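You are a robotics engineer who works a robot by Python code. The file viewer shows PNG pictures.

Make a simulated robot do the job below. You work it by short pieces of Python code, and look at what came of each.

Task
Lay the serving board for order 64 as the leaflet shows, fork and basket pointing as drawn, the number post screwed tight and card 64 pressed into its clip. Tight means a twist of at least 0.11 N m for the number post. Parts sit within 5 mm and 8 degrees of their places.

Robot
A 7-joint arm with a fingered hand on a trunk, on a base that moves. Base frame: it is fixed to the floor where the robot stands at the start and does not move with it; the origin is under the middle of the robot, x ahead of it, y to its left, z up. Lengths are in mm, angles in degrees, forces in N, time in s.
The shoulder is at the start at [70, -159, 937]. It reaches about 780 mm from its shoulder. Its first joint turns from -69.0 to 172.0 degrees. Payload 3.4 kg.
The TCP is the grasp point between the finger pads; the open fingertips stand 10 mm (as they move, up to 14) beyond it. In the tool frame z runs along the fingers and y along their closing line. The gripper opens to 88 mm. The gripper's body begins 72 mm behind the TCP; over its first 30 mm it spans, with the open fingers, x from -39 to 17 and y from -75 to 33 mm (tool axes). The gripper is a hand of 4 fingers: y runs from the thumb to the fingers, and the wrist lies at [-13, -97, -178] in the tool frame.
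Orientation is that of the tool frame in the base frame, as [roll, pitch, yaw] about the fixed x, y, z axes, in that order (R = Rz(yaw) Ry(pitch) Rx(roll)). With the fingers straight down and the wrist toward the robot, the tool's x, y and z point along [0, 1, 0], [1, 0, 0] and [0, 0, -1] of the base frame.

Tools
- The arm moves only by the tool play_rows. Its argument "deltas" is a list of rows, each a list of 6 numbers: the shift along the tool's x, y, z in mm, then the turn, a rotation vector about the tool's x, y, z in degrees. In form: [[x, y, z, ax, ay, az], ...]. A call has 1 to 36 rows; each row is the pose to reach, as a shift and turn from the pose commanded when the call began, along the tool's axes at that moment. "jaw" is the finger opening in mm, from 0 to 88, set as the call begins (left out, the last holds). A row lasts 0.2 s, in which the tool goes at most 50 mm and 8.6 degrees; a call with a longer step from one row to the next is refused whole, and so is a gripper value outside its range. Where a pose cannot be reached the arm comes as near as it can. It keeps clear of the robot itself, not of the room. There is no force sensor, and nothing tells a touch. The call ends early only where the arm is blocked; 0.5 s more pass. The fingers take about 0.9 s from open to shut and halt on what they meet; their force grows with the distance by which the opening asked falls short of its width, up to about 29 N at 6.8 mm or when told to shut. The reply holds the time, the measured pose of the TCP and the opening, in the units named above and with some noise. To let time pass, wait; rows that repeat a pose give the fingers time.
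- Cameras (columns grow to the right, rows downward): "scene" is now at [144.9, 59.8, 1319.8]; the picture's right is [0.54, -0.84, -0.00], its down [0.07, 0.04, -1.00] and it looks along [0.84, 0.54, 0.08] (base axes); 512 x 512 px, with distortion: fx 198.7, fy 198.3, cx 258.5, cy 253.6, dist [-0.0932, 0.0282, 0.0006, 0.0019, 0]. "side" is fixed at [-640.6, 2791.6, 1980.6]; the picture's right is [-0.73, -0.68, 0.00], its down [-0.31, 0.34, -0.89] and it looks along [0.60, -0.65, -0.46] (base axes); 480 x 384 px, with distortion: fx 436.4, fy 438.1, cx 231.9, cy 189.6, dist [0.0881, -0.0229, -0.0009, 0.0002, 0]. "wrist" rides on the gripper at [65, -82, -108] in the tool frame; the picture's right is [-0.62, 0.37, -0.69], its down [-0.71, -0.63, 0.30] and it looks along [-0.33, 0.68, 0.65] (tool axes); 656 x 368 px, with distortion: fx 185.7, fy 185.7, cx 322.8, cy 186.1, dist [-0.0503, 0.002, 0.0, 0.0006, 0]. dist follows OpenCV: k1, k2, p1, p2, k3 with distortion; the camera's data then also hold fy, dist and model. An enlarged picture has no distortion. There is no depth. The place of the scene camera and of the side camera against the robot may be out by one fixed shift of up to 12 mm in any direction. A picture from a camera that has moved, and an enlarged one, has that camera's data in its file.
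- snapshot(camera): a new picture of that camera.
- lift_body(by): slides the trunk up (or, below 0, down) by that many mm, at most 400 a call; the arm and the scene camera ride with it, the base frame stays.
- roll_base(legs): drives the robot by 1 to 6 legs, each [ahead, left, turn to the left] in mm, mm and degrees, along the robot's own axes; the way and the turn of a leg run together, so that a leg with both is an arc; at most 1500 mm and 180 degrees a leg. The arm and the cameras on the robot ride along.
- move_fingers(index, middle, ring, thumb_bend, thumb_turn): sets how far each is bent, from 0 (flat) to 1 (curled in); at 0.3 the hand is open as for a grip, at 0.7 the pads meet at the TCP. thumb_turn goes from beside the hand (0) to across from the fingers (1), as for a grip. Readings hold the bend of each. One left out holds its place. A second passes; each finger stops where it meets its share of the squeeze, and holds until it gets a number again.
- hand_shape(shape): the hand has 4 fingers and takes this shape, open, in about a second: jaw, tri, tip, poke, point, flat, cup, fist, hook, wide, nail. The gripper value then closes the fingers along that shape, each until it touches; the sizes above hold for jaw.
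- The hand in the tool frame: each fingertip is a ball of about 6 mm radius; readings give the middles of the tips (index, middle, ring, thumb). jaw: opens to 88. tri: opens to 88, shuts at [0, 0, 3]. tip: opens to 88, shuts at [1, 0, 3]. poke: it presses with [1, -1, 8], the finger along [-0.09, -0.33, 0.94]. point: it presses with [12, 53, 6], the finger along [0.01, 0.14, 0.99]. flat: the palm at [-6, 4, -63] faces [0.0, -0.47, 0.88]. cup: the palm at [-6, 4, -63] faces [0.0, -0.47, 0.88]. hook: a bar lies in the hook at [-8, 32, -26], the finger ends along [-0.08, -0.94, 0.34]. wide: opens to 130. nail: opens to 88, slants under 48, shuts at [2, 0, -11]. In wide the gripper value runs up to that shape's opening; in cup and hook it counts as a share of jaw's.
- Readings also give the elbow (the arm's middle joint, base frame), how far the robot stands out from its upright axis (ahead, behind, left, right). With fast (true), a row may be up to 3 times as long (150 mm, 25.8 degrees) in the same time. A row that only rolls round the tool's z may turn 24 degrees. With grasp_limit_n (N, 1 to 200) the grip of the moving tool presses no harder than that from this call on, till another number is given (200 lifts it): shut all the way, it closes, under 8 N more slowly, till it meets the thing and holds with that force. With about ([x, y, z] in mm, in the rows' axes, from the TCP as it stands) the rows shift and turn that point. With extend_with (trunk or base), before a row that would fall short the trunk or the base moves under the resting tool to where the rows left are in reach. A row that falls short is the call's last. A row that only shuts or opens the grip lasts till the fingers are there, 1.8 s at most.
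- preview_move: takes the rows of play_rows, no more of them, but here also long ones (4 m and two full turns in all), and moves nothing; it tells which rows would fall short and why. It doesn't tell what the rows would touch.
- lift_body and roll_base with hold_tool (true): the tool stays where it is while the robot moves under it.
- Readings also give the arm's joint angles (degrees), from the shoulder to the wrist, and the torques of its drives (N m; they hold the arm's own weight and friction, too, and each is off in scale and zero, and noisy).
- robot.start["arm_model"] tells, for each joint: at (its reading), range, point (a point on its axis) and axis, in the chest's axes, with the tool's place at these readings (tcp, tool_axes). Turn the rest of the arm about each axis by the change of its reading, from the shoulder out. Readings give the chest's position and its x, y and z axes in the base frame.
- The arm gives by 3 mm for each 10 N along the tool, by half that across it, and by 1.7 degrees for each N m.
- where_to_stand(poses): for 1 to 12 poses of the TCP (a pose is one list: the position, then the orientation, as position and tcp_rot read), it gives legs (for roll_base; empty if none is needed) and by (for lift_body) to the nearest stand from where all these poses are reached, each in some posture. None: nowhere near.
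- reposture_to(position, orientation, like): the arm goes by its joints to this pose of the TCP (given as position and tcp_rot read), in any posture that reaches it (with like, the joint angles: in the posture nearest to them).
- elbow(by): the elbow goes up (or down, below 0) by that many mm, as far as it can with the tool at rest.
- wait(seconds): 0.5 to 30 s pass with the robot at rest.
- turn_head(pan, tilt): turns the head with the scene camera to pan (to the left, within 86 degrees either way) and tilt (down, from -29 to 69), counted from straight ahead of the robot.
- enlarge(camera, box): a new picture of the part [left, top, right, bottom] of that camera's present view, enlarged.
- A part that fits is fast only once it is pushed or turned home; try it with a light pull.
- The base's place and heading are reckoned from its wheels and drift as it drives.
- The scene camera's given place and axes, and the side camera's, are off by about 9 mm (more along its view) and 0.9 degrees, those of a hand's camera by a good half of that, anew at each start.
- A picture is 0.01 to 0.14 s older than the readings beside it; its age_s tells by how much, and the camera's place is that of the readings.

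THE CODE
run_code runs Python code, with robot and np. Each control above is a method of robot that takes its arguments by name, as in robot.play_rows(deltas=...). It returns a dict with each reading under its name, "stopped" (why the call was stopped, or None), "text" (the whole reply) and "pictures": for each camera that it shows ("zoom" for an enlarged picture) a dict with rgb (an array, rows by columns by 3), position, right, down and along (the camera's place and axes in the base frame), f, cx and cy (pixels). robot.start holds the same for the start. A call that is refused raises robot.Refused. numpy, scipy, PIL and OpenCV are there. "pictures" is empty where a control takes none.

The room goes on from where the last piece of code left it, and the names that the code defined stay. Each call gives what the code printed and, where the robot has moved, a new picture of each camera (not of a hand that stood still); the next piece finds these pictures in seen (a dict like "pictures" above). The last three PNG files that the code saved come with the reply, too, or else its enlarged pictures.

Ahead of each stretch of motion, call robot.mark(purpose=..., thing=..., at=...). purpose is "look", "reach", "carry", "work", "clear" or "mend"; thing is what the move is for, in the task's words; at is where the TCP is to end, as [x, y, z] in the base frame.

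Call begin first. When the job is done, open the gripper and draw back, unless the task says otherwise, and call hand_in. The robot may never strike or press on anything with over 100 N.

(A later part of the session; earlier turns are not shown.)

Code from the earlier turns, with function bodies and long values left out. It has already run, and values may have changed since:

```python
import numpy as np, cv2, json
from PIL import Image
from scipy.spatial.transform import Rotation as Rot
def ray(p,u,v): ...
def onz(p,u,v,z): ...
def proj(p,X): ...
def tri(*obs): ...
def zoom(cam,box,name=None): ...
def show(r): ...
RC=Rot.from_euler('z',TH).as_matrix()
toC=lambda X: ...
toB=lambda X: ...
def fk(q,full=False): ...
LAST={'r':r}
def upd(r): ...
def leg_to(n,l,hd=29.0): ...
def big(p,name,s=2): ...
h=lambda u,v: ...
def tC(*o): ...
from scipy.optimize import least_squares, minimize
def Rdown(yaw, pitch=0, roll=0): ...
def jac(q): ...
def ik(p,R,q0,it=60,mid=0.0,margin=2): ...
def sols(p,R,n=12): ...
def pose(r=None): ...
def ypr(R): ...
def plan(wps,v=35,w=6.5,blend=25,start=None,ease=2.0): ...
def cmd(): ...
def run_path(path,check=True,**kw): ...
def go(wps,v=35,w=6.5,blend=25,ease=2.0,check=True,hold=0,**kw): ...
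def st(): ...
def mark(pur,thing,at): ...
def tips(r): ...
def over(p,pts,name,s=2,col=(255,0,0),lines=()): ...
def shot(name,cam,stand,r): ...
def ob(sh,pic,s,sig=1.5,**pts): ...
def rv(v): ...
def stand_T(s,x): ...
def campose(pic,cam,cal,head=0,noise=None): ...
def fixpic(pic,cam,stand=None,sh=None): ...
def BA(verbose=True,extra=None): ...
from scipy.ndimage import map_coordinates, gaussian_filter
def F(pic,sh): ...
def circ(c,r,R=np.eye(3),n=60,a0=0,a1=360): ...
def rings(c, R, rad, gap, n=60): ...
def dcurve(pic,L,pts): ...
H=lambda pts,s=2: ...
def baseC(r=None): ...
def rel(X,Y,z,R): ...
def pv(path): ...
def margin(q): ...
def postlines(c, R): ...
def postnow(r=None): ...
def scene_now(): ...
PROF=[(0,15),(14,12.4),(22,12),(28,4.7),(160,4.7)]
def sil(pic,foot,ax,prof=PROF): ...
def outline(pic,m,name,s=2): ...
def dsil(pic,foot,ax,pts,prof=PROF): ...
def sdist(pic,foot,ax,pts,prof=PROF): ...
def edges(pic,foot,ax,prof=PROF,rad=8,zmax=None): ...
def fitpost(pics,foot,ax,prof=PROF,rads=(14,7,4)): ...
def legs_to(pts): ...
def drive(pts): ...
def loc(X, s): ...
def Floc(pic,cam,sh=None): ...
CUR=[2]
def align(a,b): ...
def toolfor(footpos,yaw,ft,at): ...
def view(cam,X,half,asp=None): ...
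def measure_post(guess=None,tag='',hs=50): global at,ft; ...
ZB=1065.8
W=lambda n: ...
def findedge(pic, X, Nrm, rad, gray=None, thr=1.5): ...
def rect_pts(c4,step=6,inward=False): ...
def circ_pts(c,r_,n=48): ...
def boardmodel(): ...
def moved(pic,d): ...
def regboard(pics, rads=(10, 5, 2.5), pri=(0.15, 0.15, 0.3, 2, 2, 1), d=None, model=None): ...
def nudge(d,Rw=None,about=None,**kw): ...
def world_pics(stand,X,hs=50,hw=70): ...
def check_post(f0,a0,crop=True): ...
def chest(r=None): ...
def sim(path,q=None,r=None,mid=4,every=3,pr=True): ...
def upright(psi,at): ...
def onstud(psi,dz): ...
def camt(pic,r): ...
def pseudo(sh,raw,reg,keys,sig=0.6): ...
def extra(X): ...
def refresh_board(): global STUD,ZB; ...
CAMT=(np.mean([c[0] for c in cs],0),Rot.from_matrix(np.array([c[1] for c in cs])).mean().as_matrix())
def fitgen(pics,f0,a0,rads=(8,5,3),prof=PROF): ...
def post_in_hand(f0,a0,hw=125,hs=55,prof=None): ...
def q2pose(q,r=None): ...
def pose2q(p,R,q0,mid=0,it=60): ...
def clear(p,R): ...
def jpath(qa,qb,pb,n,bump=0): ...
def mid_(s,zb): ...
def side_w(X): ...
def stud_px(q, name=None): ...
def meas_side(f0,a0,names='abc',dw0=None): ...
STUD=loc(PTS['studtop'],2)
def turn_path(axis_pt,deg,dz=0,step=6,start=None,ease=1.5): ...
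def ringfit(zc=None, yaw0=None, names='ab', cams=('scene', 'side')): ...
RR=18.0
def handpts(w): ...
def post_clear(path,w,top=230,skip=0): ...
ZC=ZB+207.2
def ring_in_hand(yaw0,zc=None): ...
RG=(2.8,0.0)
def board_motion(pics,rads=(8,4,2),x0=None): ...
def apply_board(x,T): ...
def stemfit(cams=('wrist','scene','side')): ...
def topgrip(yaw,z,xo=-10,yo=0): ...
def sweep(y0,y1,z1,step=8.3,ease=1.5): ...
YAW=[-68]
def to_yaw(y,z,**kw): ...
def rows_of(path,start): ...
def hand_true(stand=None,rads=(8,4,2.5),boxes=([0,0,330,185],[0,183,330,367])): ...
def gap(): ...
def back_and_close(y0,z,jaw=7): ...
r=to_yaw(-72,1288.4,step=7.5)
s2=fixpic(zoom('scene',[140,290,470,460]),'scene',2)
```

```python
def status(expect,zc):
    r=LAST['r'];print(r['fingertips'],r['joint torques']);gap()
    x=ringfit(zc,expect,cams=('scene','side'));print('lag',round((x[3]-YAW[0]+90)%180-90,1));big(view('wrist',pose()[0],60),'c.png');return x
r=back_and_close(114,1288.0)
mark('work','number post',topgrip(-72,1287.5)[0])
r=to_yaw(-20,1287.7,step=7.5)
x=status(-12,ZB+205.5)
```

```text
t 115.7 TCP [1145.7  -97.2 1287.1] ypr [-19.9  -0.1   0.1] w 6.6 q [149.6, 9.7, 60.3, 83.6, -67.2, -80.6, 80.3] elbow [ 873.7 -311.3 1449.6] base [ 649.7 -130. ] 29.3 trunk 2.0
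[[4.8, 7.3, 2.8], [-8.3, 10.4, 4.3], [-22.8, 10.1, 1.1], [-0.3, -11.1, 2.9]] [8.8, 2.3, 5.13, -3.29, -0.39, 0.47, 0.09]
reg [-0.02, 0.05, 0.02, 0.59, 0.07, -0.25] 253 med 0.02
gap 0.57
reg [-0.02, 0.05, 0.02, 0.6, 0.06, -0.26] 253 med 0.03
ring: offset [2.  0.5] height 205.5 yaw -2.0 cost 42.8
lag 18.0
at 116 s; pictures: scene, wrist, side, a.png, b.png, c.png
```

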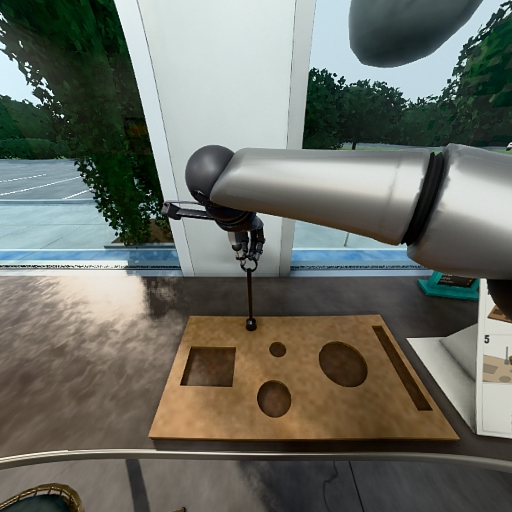

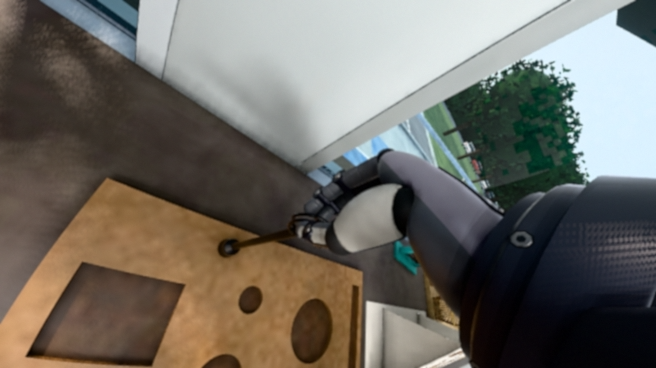

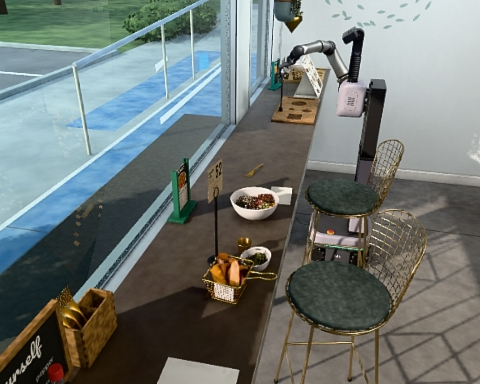

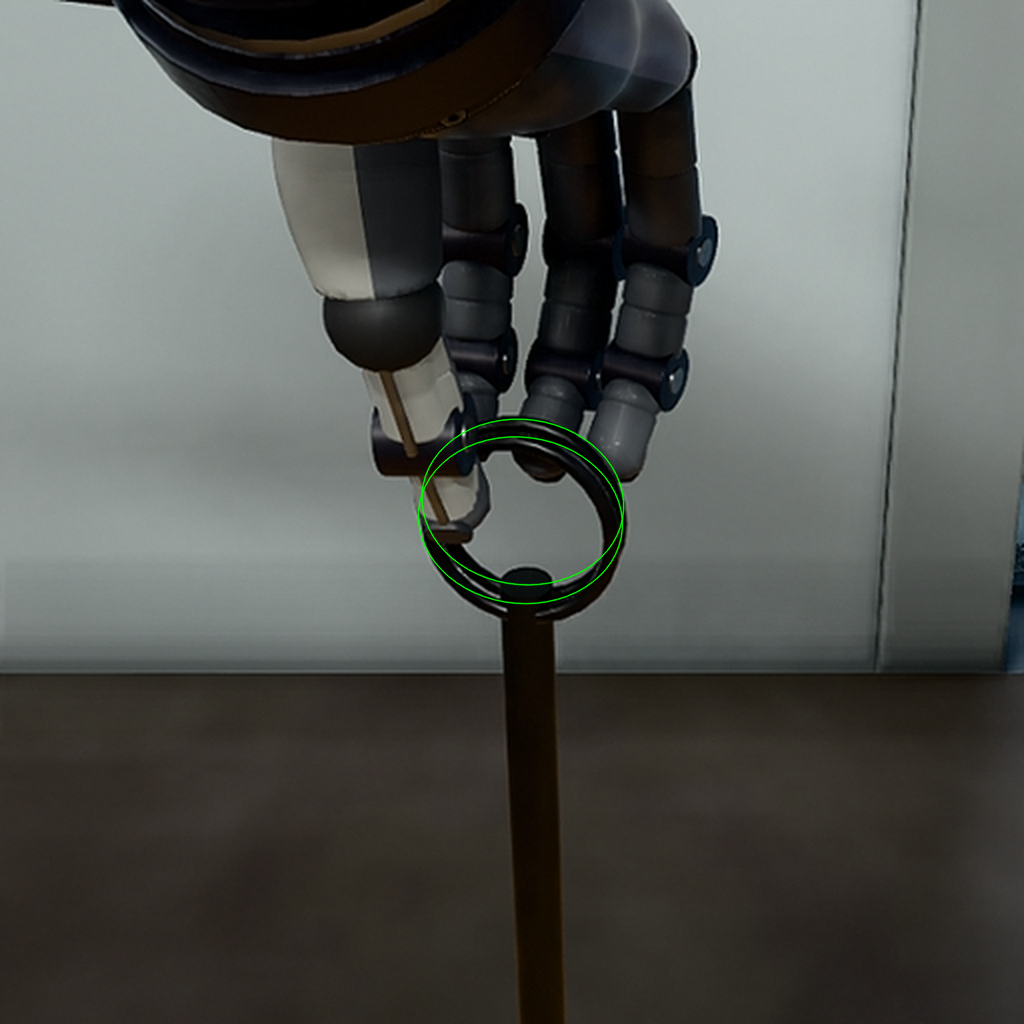

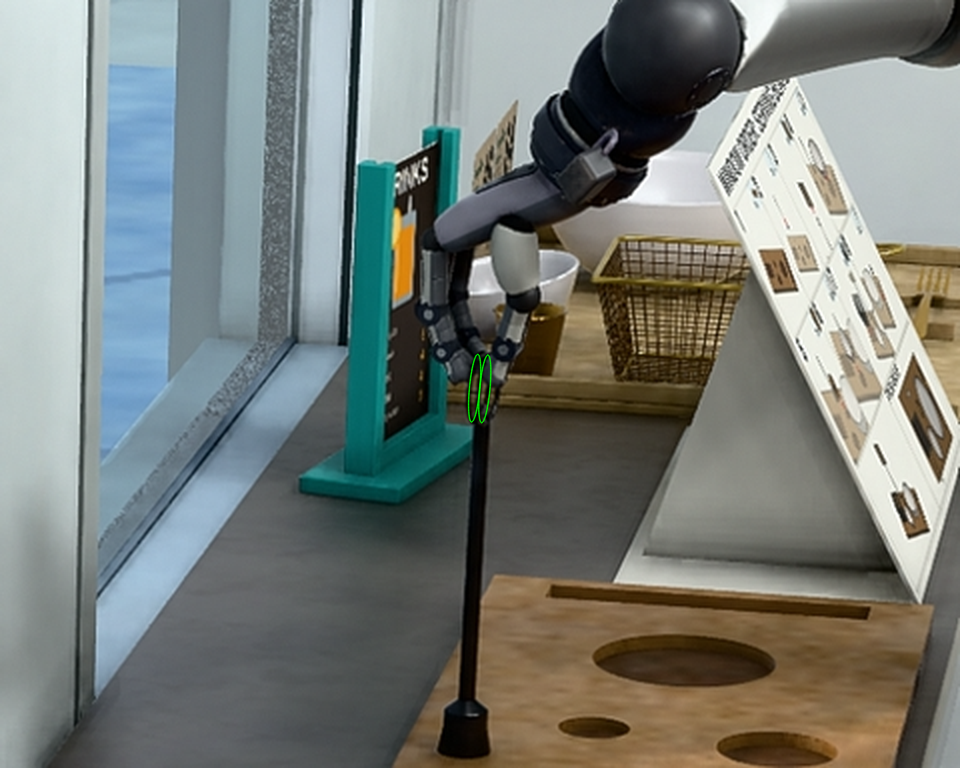

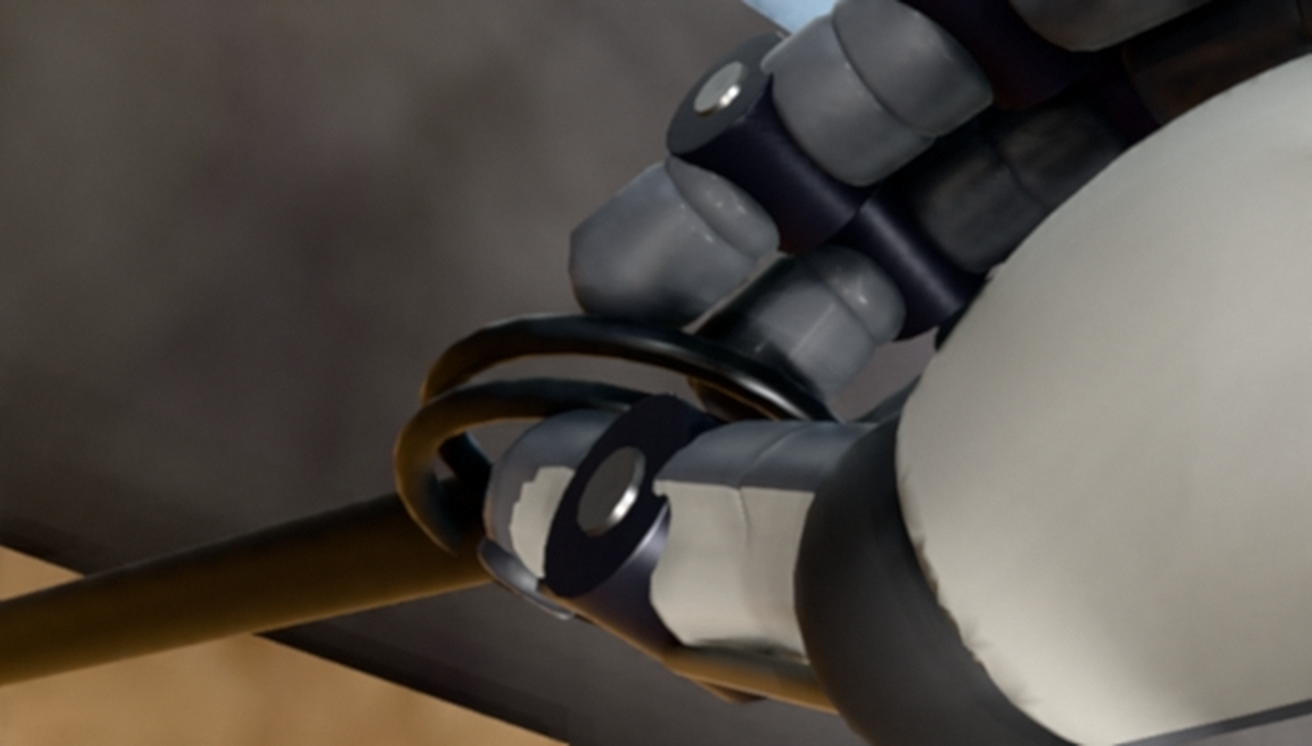

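```python
r=to_yaw(-72,1287.5,step=7.5)
x=status(-65,ZB+205.4)
```

```text
t 118.2 TCP [1151.6 -102.3 1287.9] ypr [-71.7  -0.1  -0.3] w 6.1 q [143.5, -11.8, 48.0, 52.7, -54.1, -109.1, 109.6] elbow [ 901.7 -207.4 1422.1] base [ 649.7 -130. ] 29.3 trunk 2.0
[[5.0, 7.3, 3.0], [-8.3, 10.4, 4.3], [-22.8, 10.1, 1.1], [-0.3, -11.1, 2.9]] [9.31, 4.82, 2.86, -3.32, -0.28, 0.29, 0.09]
reg [-0.05, 0.06, 0.0, 0.54, 0.23, -0.06] 189 med 0.02
gap 0.53
reg [-0.06, 0.05, -0.02, 0.39, 0.42, -0.02] 190 med 0.02
ring: offset [ 0.5 -0.4] height 205.4 yaw -65.7 cost 33.4
lag 6.3
at 118 s; pictures: scene, wrist, side, a.png, b.png, c.png
```

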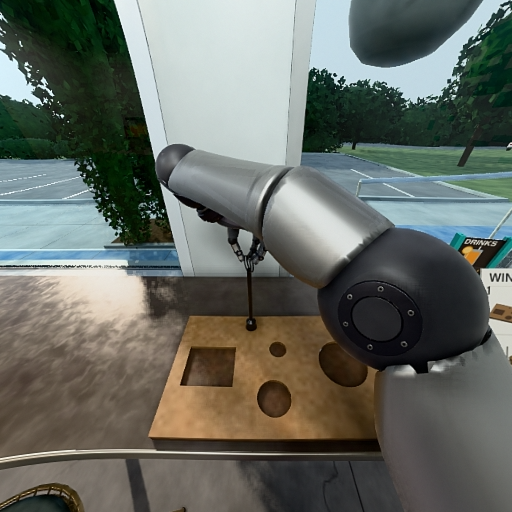

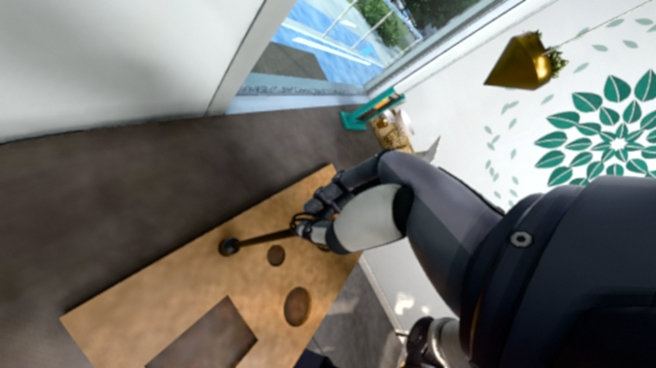

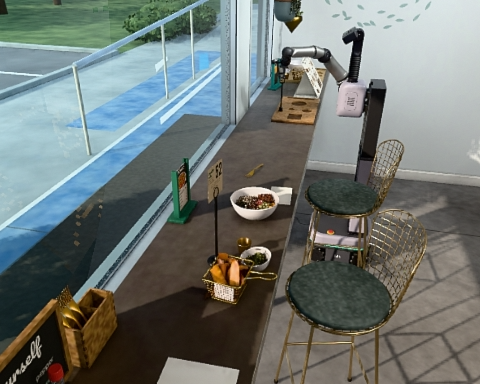

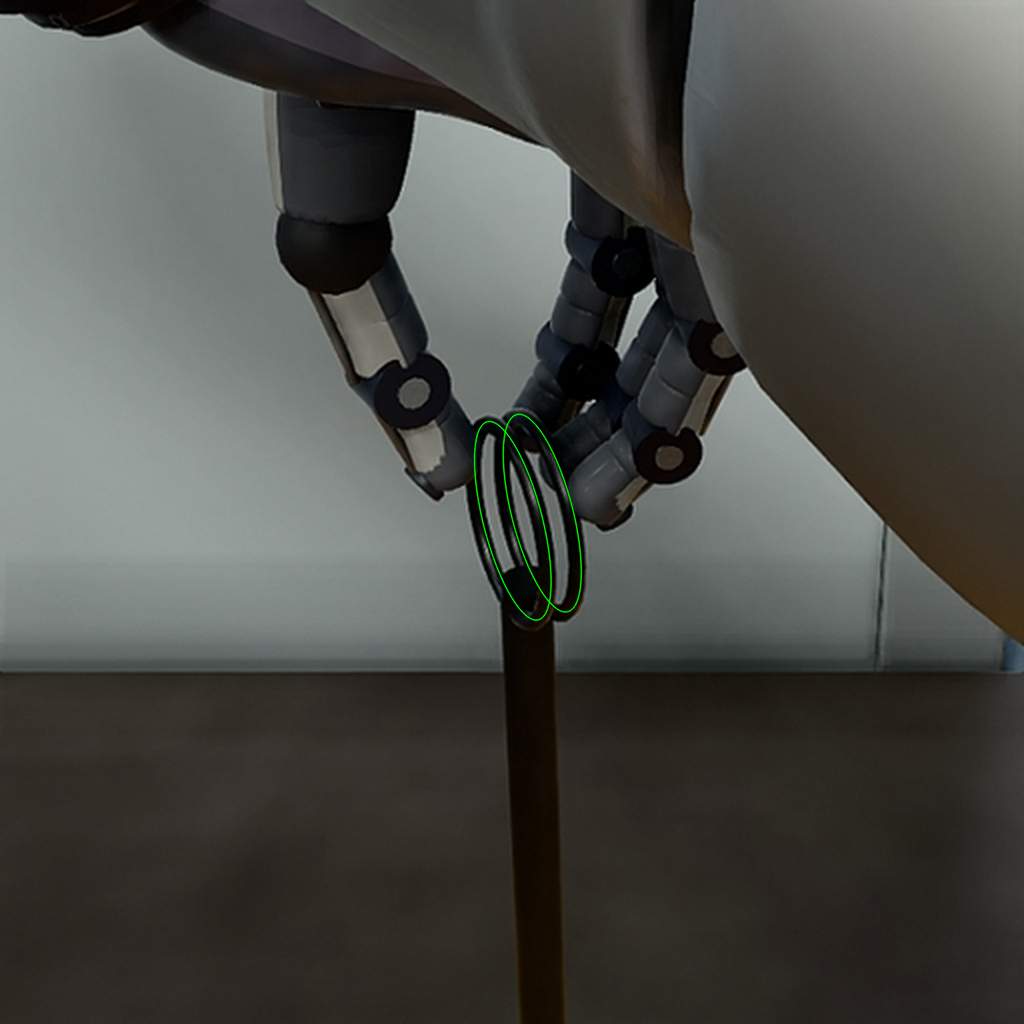

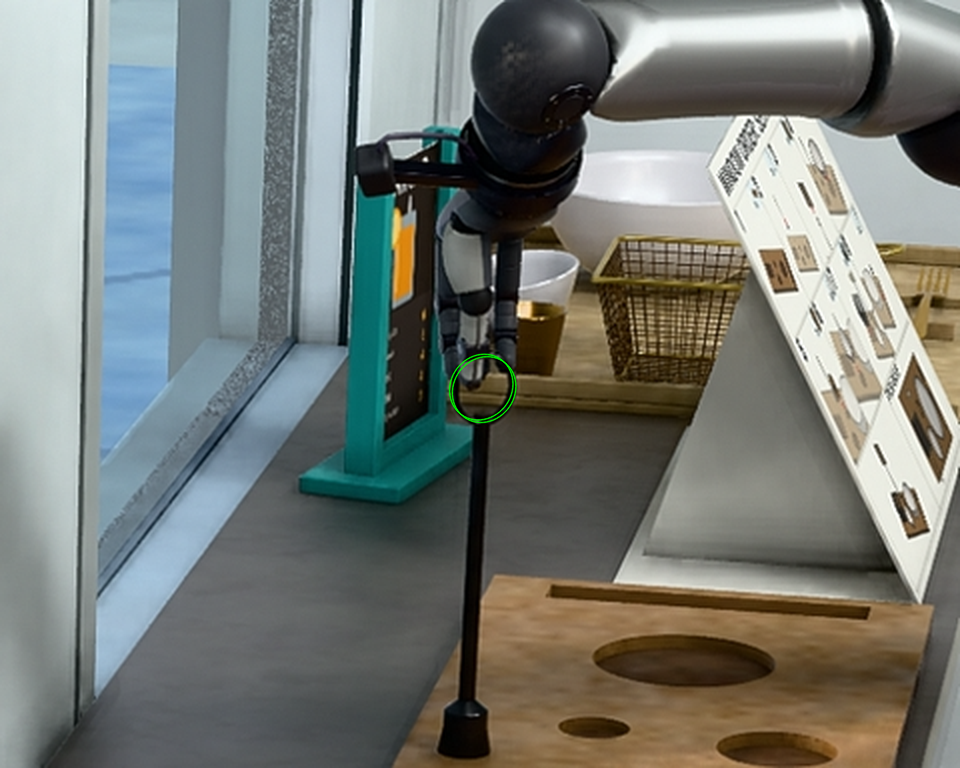

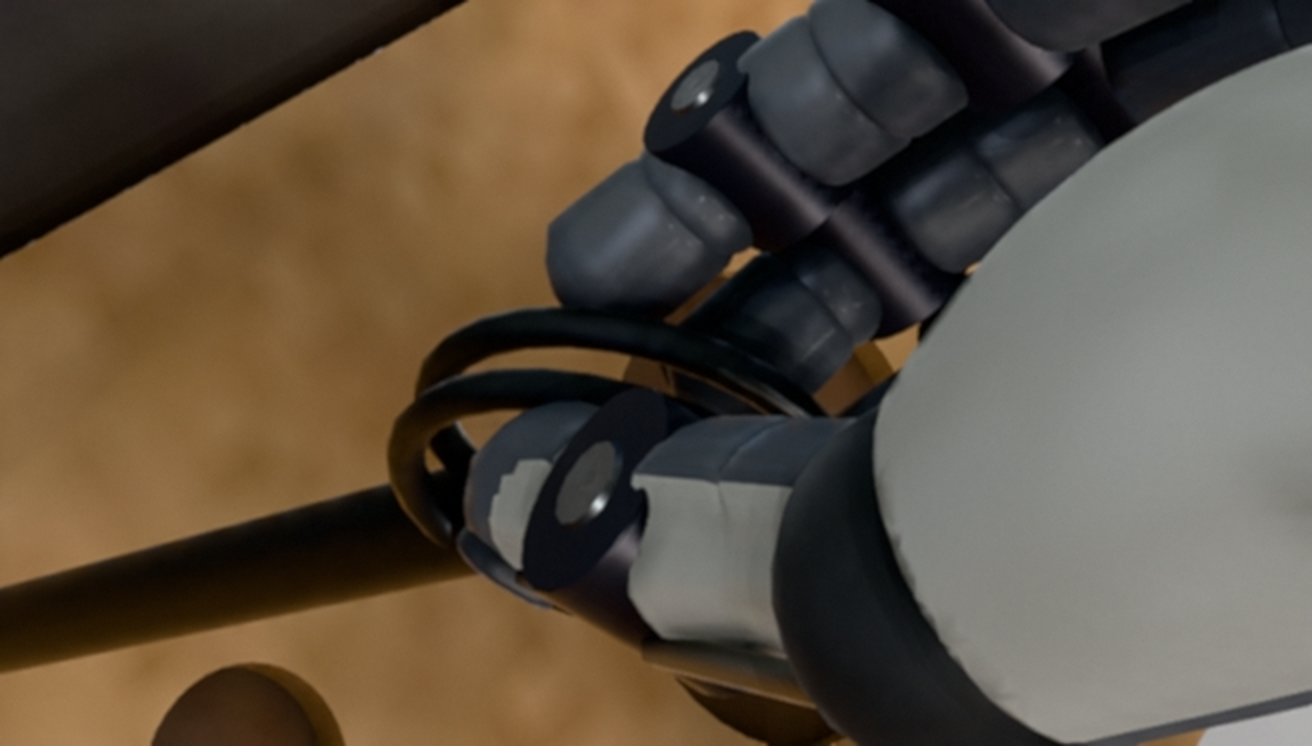

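```python
def ringyaw(yaw0,zc,part=(150,390),name='a.png'):
    c0=W('studtop').copy();c0[2]=zc
    s2=fixpic(zoom('scene',[140,290,470,460]),'scene',CUR[0]);ds=regboard([s2],rads=(3,2));p=moved(fixpic(view('scene',loc(toB(c0),CUR[0]),43),'scene',CUR[0]),ds)
    g=gaussian_filter(np.clip(p['rgb'].astype(float).mean(2),25,90),0.8)
    t=np.radians(np.linspace(*part,90));t=t[np.abs(t-1.5*np.pi)>.33]
    def model(x,dr=0):
        R=rv([0,0,x[2]]);c=c0+[0,x[0],x[1]];u=(RR+dr)*np.cos(t);v=(RR+dr)*np.sin(t)
        return [c+np.outer(u,R[:,1])+np.outer(v,R[:,2])+s*2.8*R[:,0] for s in(-1,1)]
    def cost(x):
        return np.mean([map_coordinates(g,proj(p,toB(np.vstack(model(x,dr)))).T[::-1],order=1,mode='nearest').mean() for dr in(-1.2,0,1.2)])+.2*(x[:2]**2).sum()
    b=min((minimize(cost,[0,0,y],method='Nelder-Mead',options=dict(initial_simplex=np.r_[0,0,y]+np.vstack([np.zeros(3),np.diag([.7,.7,4])]),xatol=.03,fatol=.005)) for y in yaw0+np.array([-14,0,14,28])),key=lambda o:o.fun)
    print('ring yaw',b.x.round(1),'cost',round(b.fun,1),'lag',round((b.x[2]-YAW[0]+90)%180-90,1))
    over(p,[],name,lines=[toB(l) for l in model(b.x)]);im=np.array(Image.open(name));Image.fromarray(cv2.resize(im[330:690,340:700],None,fx=2.5,fy=2.5,interpolation=cv2.INTER_CUBIC)).save(name)
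    return b.x[2]
def status2(expect):
    r=LAST['r'];print(r['fingertips'],r['joint torques']);gap()
    y=ringyaw(expect,ZB+205.0);big(zoom('wrist',[255,185,375,253]),'b.png');return y
status2(-65)
r=back_and_close(114,1287.5)
mark('work','number post',topgrip(-10,1287.2)[0])
r=to_yaw(10,1287.2,step=7.5)
y=status2(16)
```

```text
[[5.0, 7.3, 3.0], [-8.3, 10.4, 4.3], [-22.8, 10.1, 1.1], [-0.3, -11.1, 2.9]] [9.31, 4.82, 2.86, -3.32, -0.28, 0.29, 0.09]
reg [-0.02, 0.07, 0.0, 0.63, 0.07, -0.15] 188 med 0.02
gap 0.54
reg [-0.1, 0.03, -0.03, 0.24, 0.7, 0.13] 188 med 0.04
ring yaw [  0.1   0.8 -67.4] cost 27.3 lag 4.6
t 130.1 TCP [1141.2  -96.2 1287.3] ypr [9.9 0.  0.1] w 4.7 q [146.9, 21.0, 65.0, 91.2, -67.9, -67.9, 54.4] elbow [ 882.5 -365.1 1434.1] base [ 649.7 -130. ] 29.3 trunk 2.0
[[5.2, 9.0, 4.4], [-8.6, 7.2, 3.8], [-23.0, 9.1, 1.5], [-1.5, -10.7, 2.8]] [8.73, -0.5, 6.32, -2.79, 0.05, 0.59, 0.15]
reg [-0.03, 0.02, 0.03, 0.32, 0.02, -0.31] 253 med 0.01
gap 0.18
reg [-0.03, 0.03, 0.03, 0.38, 0.07, -0.28] 253 med 0.02
ring yaw [-0.6 -0.2 24. ] cost 40.5 lag 14.0
at 130 s; pictures: scene, wrist, side, a.png, b.png
```

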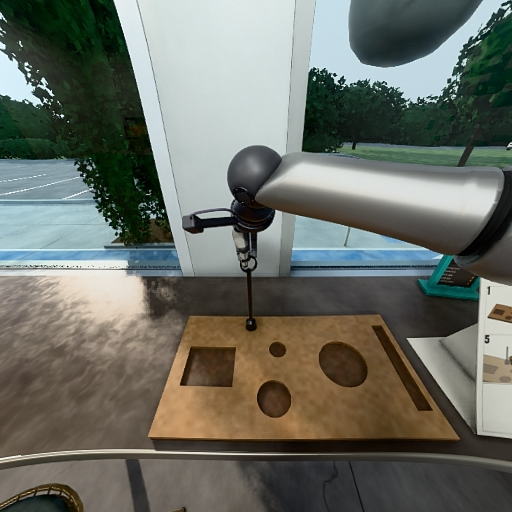

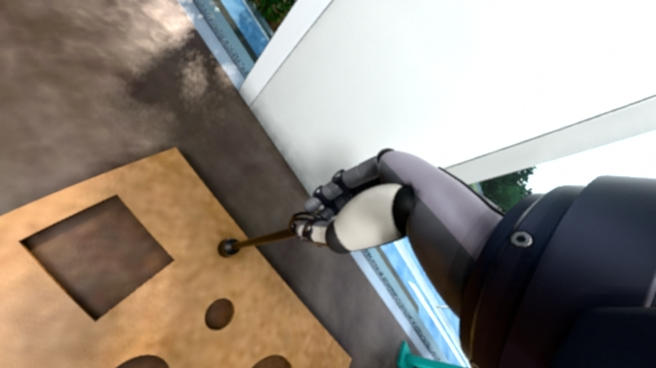

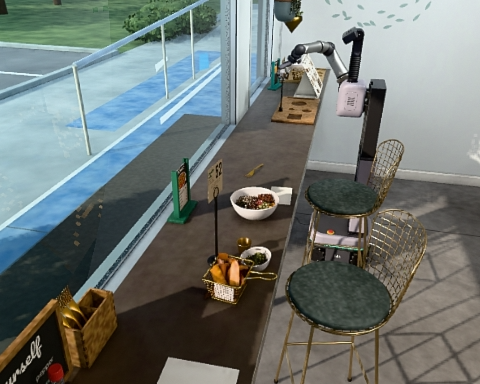

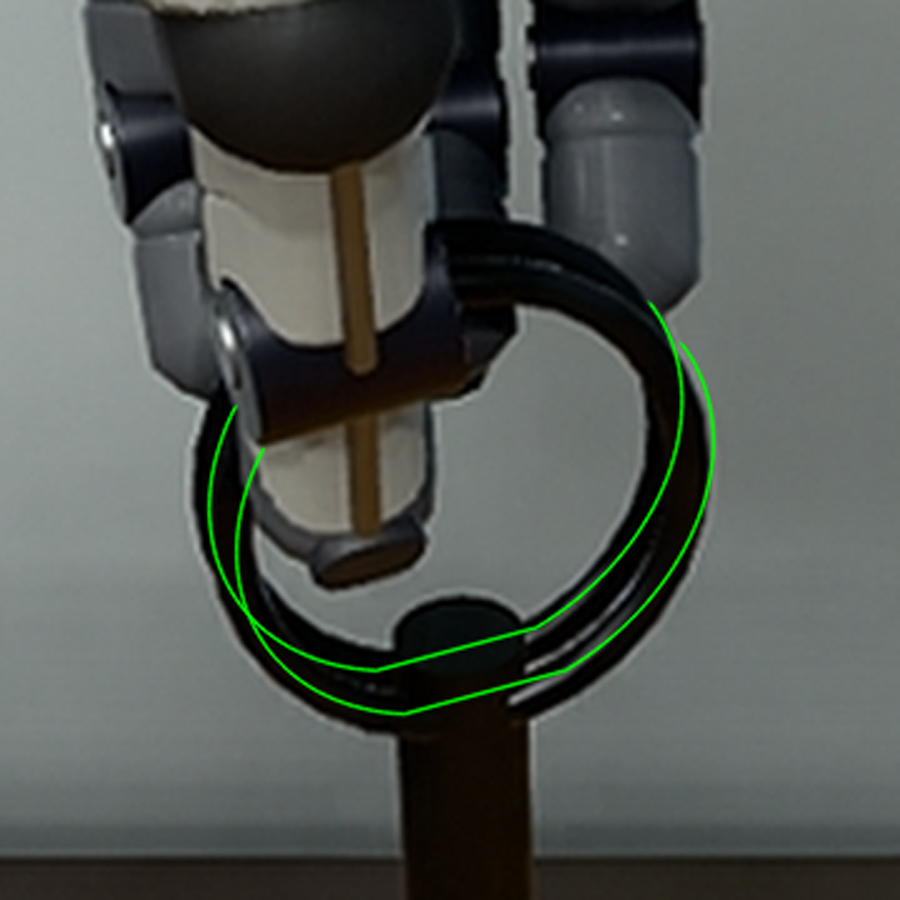

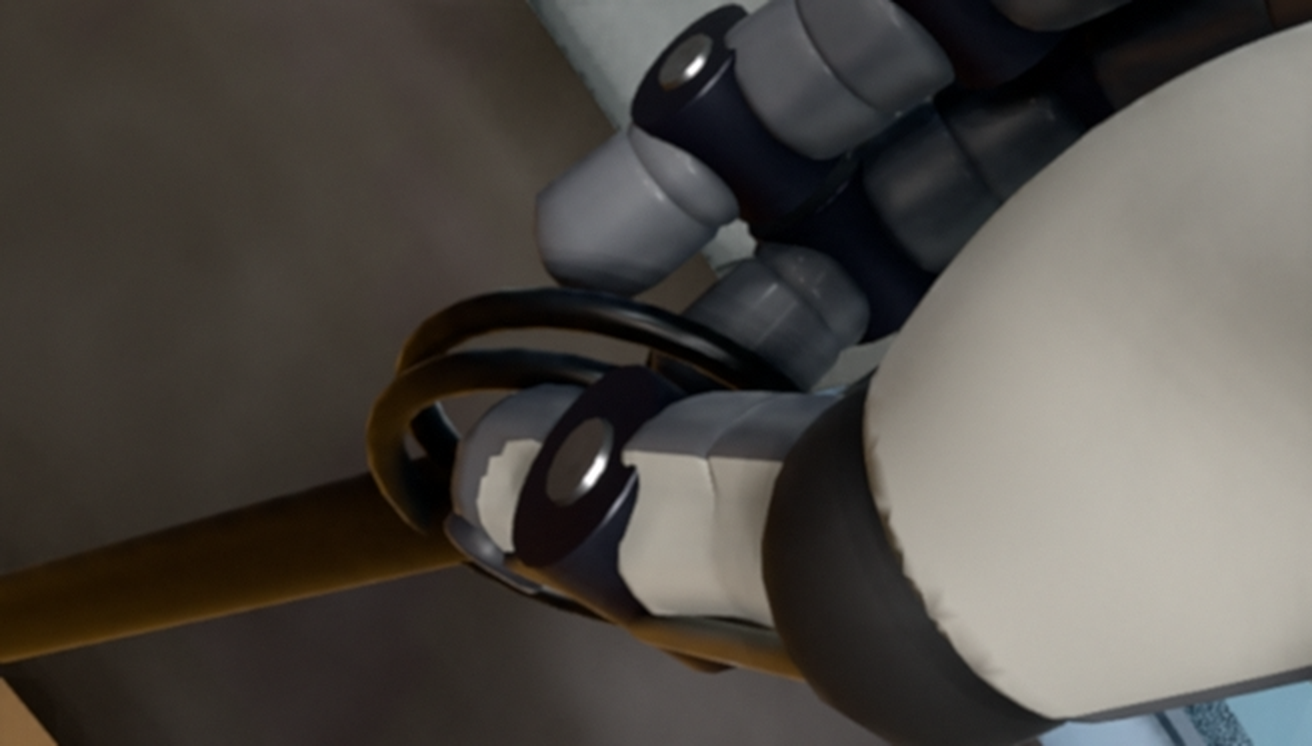

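```python
def render_ring(p,c,yaw,wire=1.6,ss=3,rad=None):
    rad=rad or RR;h_,w_=p['rgb'].shape[:2];m=np.zeros((h_*ss,w_*ss),np.uint8);R=rv([0,0,yaw])
    for L in rings(c,R,rad,2*RG[0],140):
        X=toB(L);uv=(proj(p,X)+.5)*ss-.5;z=(X-p['position'])@p['along']
        for (u,v),zz in zip(uv,z): cv2.circle(m,(int(u*16),int(v*16)),int(wire*p['f']/zz*ss*16),255,-1,cv2.LINE_8,4)
    m=cv2.resize(m,(w_,h_),interpolation=cv2.INTER_AREA)/255.
    return np.maximum(m,sil(p,c-[0,0,60],np.array([0,0,1.]),[(0,4.7),(45.7,4.7)]))
def crop(p,u0,v0,u1,v1):
    q=dict(p);q['rgb']=p['rgb'][v0:v1,u0:u1];q['cx']=p['cx']-u0;q['cy']=p['cy']-v0;return q
def ringyaw(yaw0,zc,name='a.png',free=False):
    c0=W('studtop').copy();c0[2]=zc
    s2=fixpic(zoom('scene',[140,290,470,460]),'scene',CUR[0]);ds=regboard([s2],rads=(3,2));p=moved(fixpic(view('scene',loc(toB(c0),CUR[0]),43),'scene',CUR[0]),ds)
    u,v=proj(p,toB(c0))[0].round().astype(int);p=crop(p,u-75,v-75,u+75,v+85)
    g=p['rgb'].astype(float).mean(2);bg=np.median(g[110:,:20]);dark=np.clip((bg*.8-g)/(bg*.45),0,1)
    wgt=np.ones_like(g)
    if not free: wgt[:96]=0;wgt[70:96,108:]=1;wgt[85:96,:32]=1
    def cost(x): return (gaussian_filter(render_ring(p,c0+[0,x[0],x[1]],x[2],rad=x[3])-dark,.6)**2*wgt).sum()
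    b=min((minimize(cost,[0,0,y,RR],method='Nelder-Mead',options=dict(initial_simplex=np.r_[0,0,y,RR]+np.vstack([np.zeros(4),np.diag([.7,.7,4,.4])]),xatol=.05,fatol=.05)) for y in yaw0+np.array([-6,8])),key=lambda o:o.fun)
    print('ring yaw',b.x.round(1),'cost',round(b.fun,1),'lag',round((b.x[2]-YAW[0]+90)%180-90,1))
    outline(p,render_ring(p,c0+[0,b.x[0],b.x[1]],b.x[2],rad=b.x[3]),name,5);return b.x
ringyaw(16,ZB+205,'c.png')
r=to_yaw(-15,1287.1,step=5)
y=status2(-8)
```

```text
reg [-0.03, 0.03, 0.03, 0.38, 0.06, -0.29] 253 med 0.02
ring yaw [ 0.1 -2.  16.4 16.4] cost 1325.9 lag 6.4
t 132.0 TCP [1144.8  -94.9 1286.3] ypr [-15.1   0.2  -0.2] w 4.7 q [150.4, 10.7, 59.5, 85.0, -66.1, -77.4, 75.8] elbow [ 870.9 -316.4 1450.5] base [ 649.7 -130. ] 29.3 trunk 2.0
[[5.2, 9.0, 4.4], [-8.6, 7.2, 3.8], [-23.0, 9.1, 1.5], [-1.5, -10.7, 2.8]] [7.95, 1.56, 5.02, -3.49, -0.19, 0.56, 0.15]
reg [-0.03, 0.03, 0.02, 0.4, 0.12, -0.31] 253 med 0.02
gap 0.19
reg [-0.02, 0.03, 0.02, 0.41, 0.11, -0.31] 253 med 0.02
ring yaw [ 0.1 -1.4 -9.9 16.7] cost 1357.5 lag 5.1
at 132 s; pictures: scene, wrist, side, c.png, a.png, b.png
```

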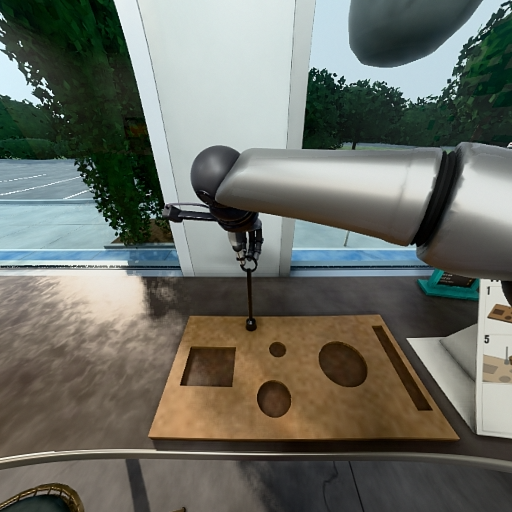

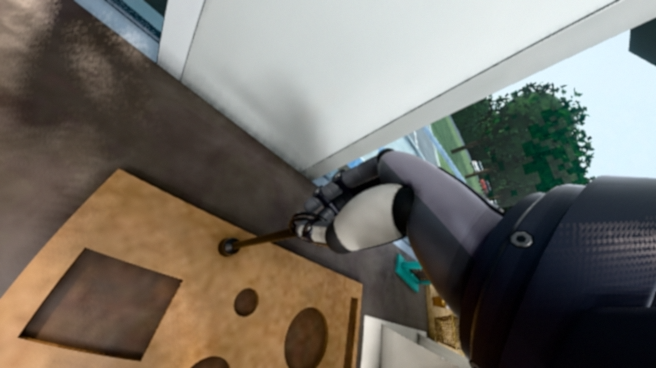

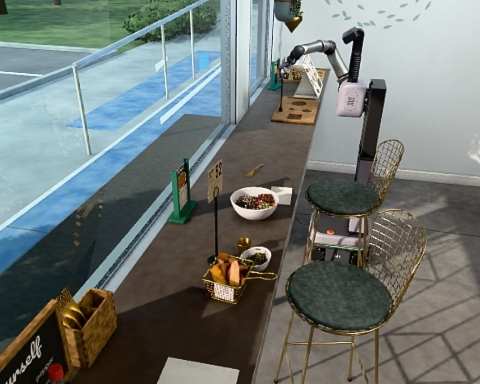

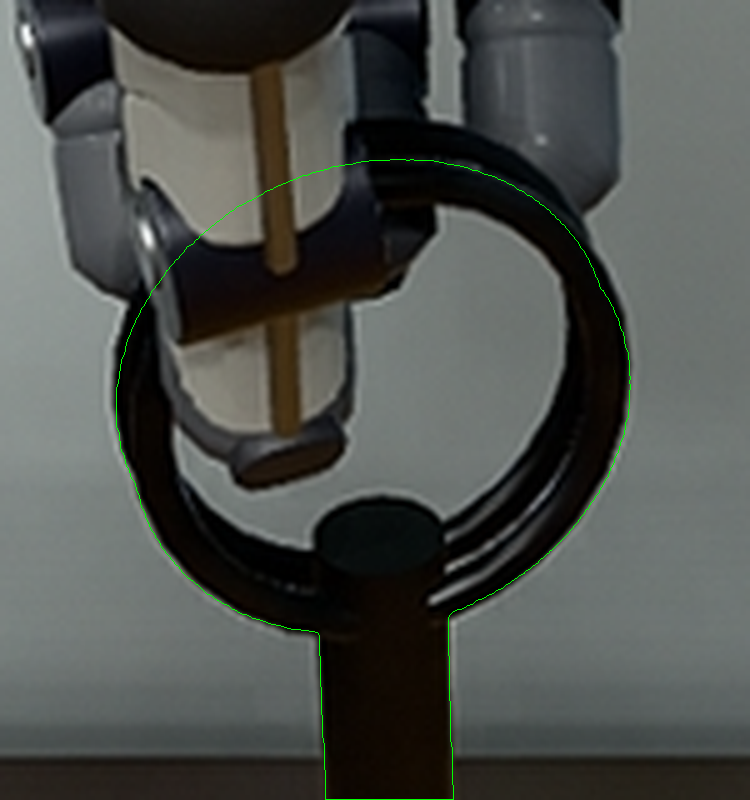

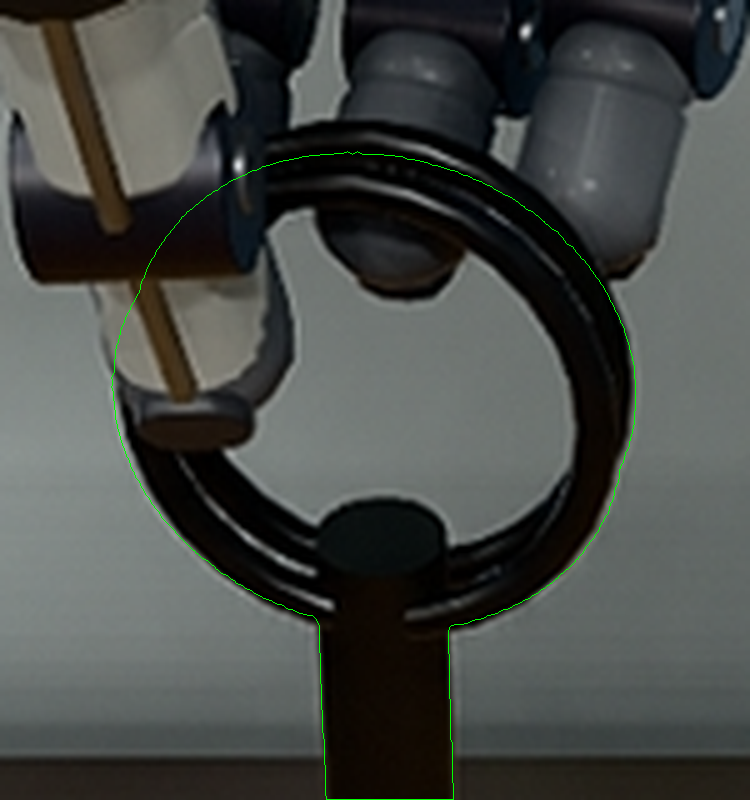

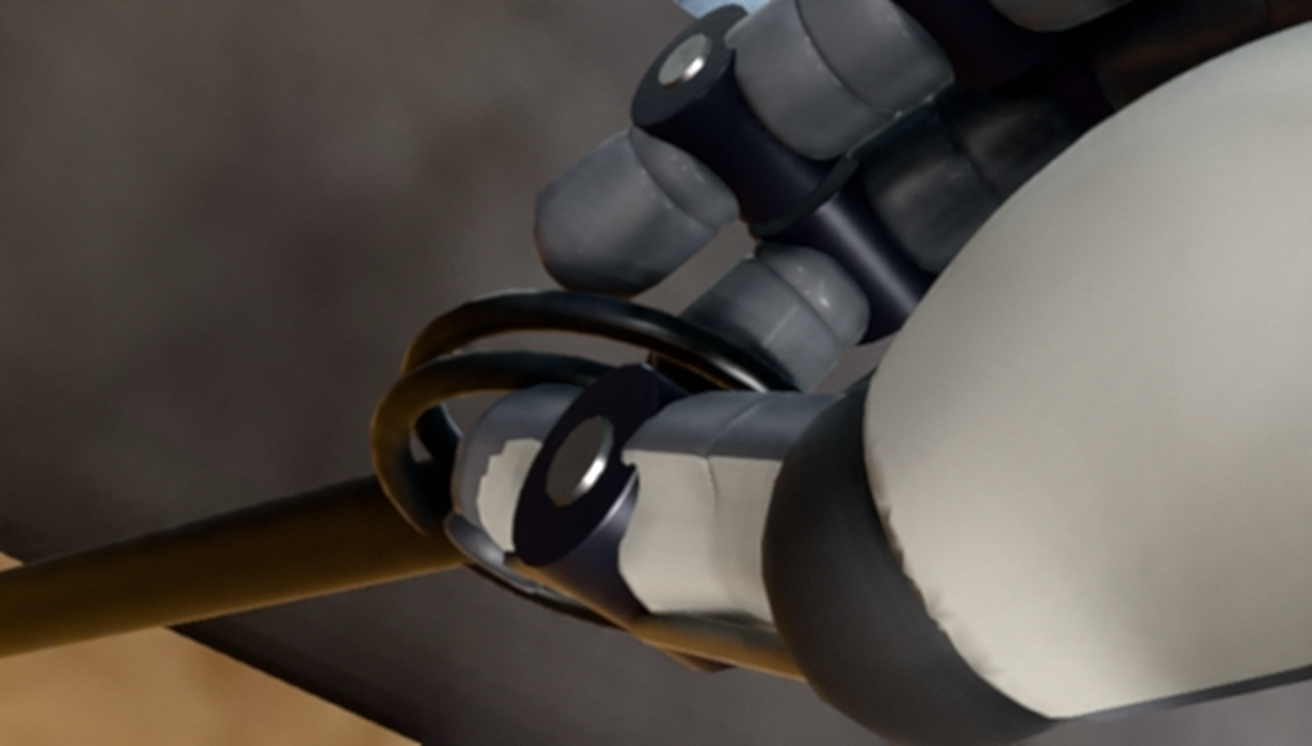

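```python
r=to_yaw(-45,1287.0,step=6)
y=status2(-38)
```

```text
t 133.8 TCP [1150.2  -97.4 1285.4] ypr [-44.9   0.   -0.2] w 4.6 q [149.2, -1.4, 54.2, 71.5, -60.5, -92.6, 95.8] elbow [ 878.7 -258.2 1445.4] base [ 649.7 -130. ] 29.3 trunk 2.0
[[5.2, 9.0, 4.4], [-8.6, 7.2, 3.8], [-23.0, 9.1, 1.5], [-0.5, -11.0, 3.4]] [8.13, 3.62, 3.66, -3.49, -0.16, 0.22, 0.14]
reg [-0.02, 0.05, 0.04, 0.63, -0.07, -0.15] 251 med 0.01
gap 0.01
reg [-0.02, 0.05, 0.04, 0.63, -0.05, -0.15] 251 med 0.01
ring yaw [  0.4  -0.4 -43.6  17.5] cost 1493.8 lag 1.4
at 134 s; pictures: scene, wrist, side, a.png, b.png
```

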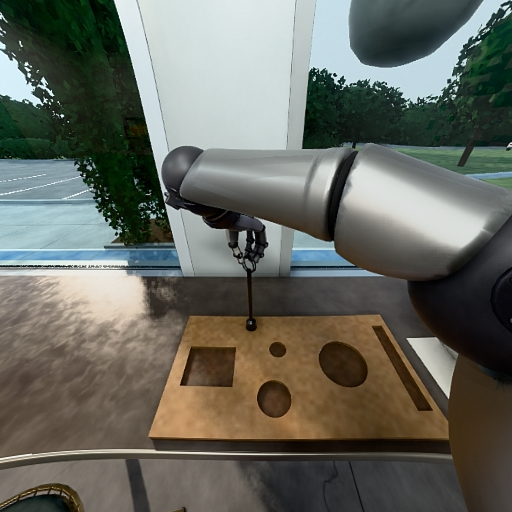

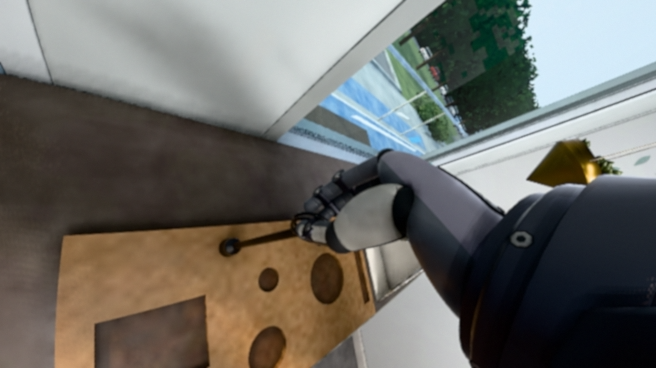

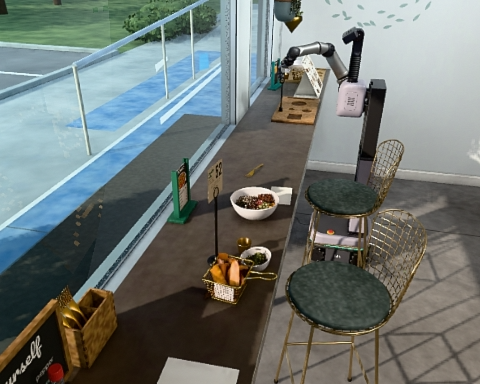

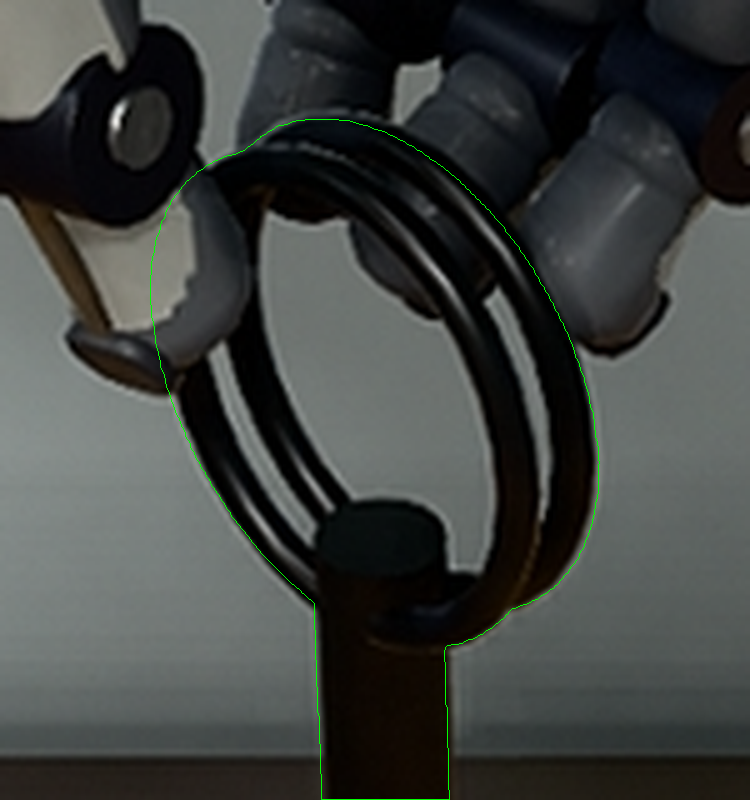

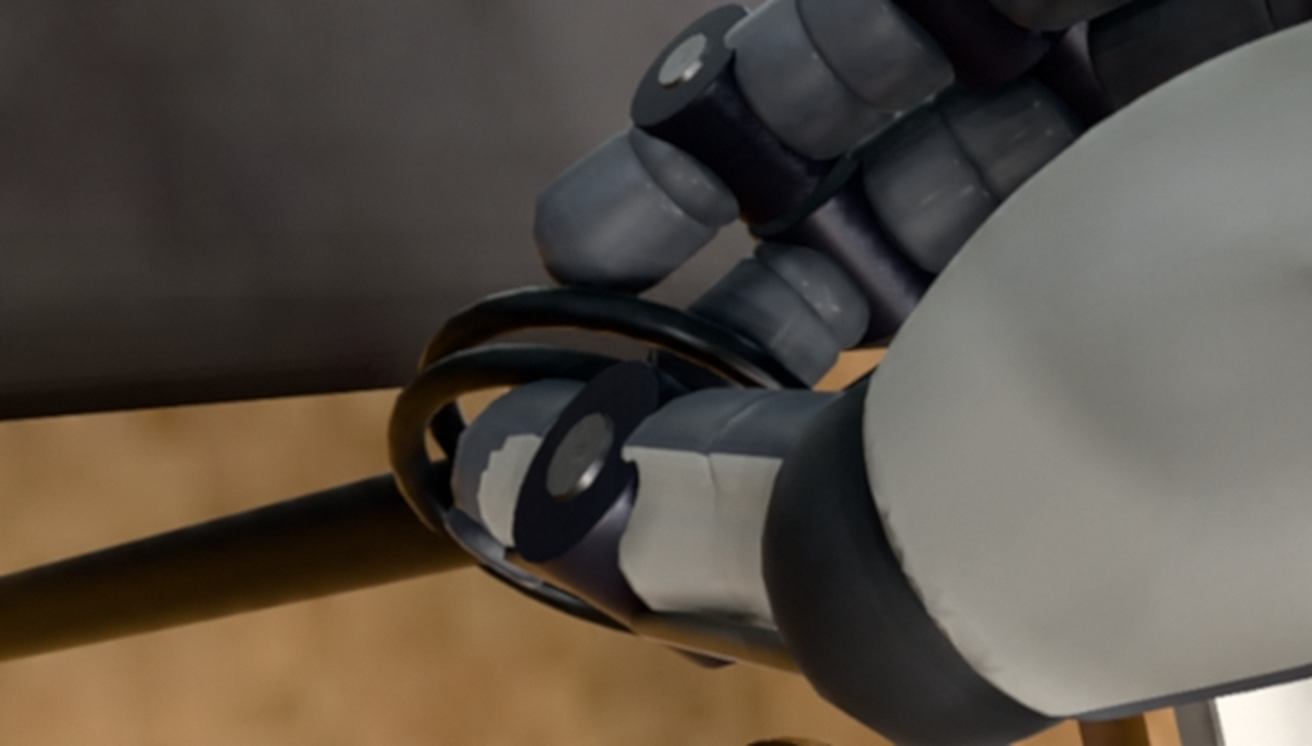

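```python
r=to_yaw(-72,1286.9,step=6)
y=status2(-66)
```

```text
t 135.3 TCP [1153.2 -101.4 1286.4] ypr [-71.8   0.1  -0.2] w 4.6 q [143.3, -11.4, 48.6, 53.2, -54.4, -108.9, 110.3] elbow [ 898.5 -210.4 1419.8] base [ 649.7 -130. ] 29.3 trunk 2.0
[[5.2, 9.0, 4.4], [-8.6, 7.2, 3.8], [-22.7, 9.7, 1.3], [0.2, -10.5, 3.8]] [8.89, 4.61, 2.44, -3.45, -0.15, 0.07, 0.1]
reg [0.13, 0.06, 0.09, 0.82, -1.35, -0.67] 189 med 0.01
gap -0.14
reg [0.1, 0.07, 0.08, 0.89, -1.12, -0.51] 188 med 0.01
ring yaw [ -0.1   0.  -70.7  18.2] cost 1863.9 lag 1.3
at 135 s; pictures: scene, wrist, side, a.png, b.png
```

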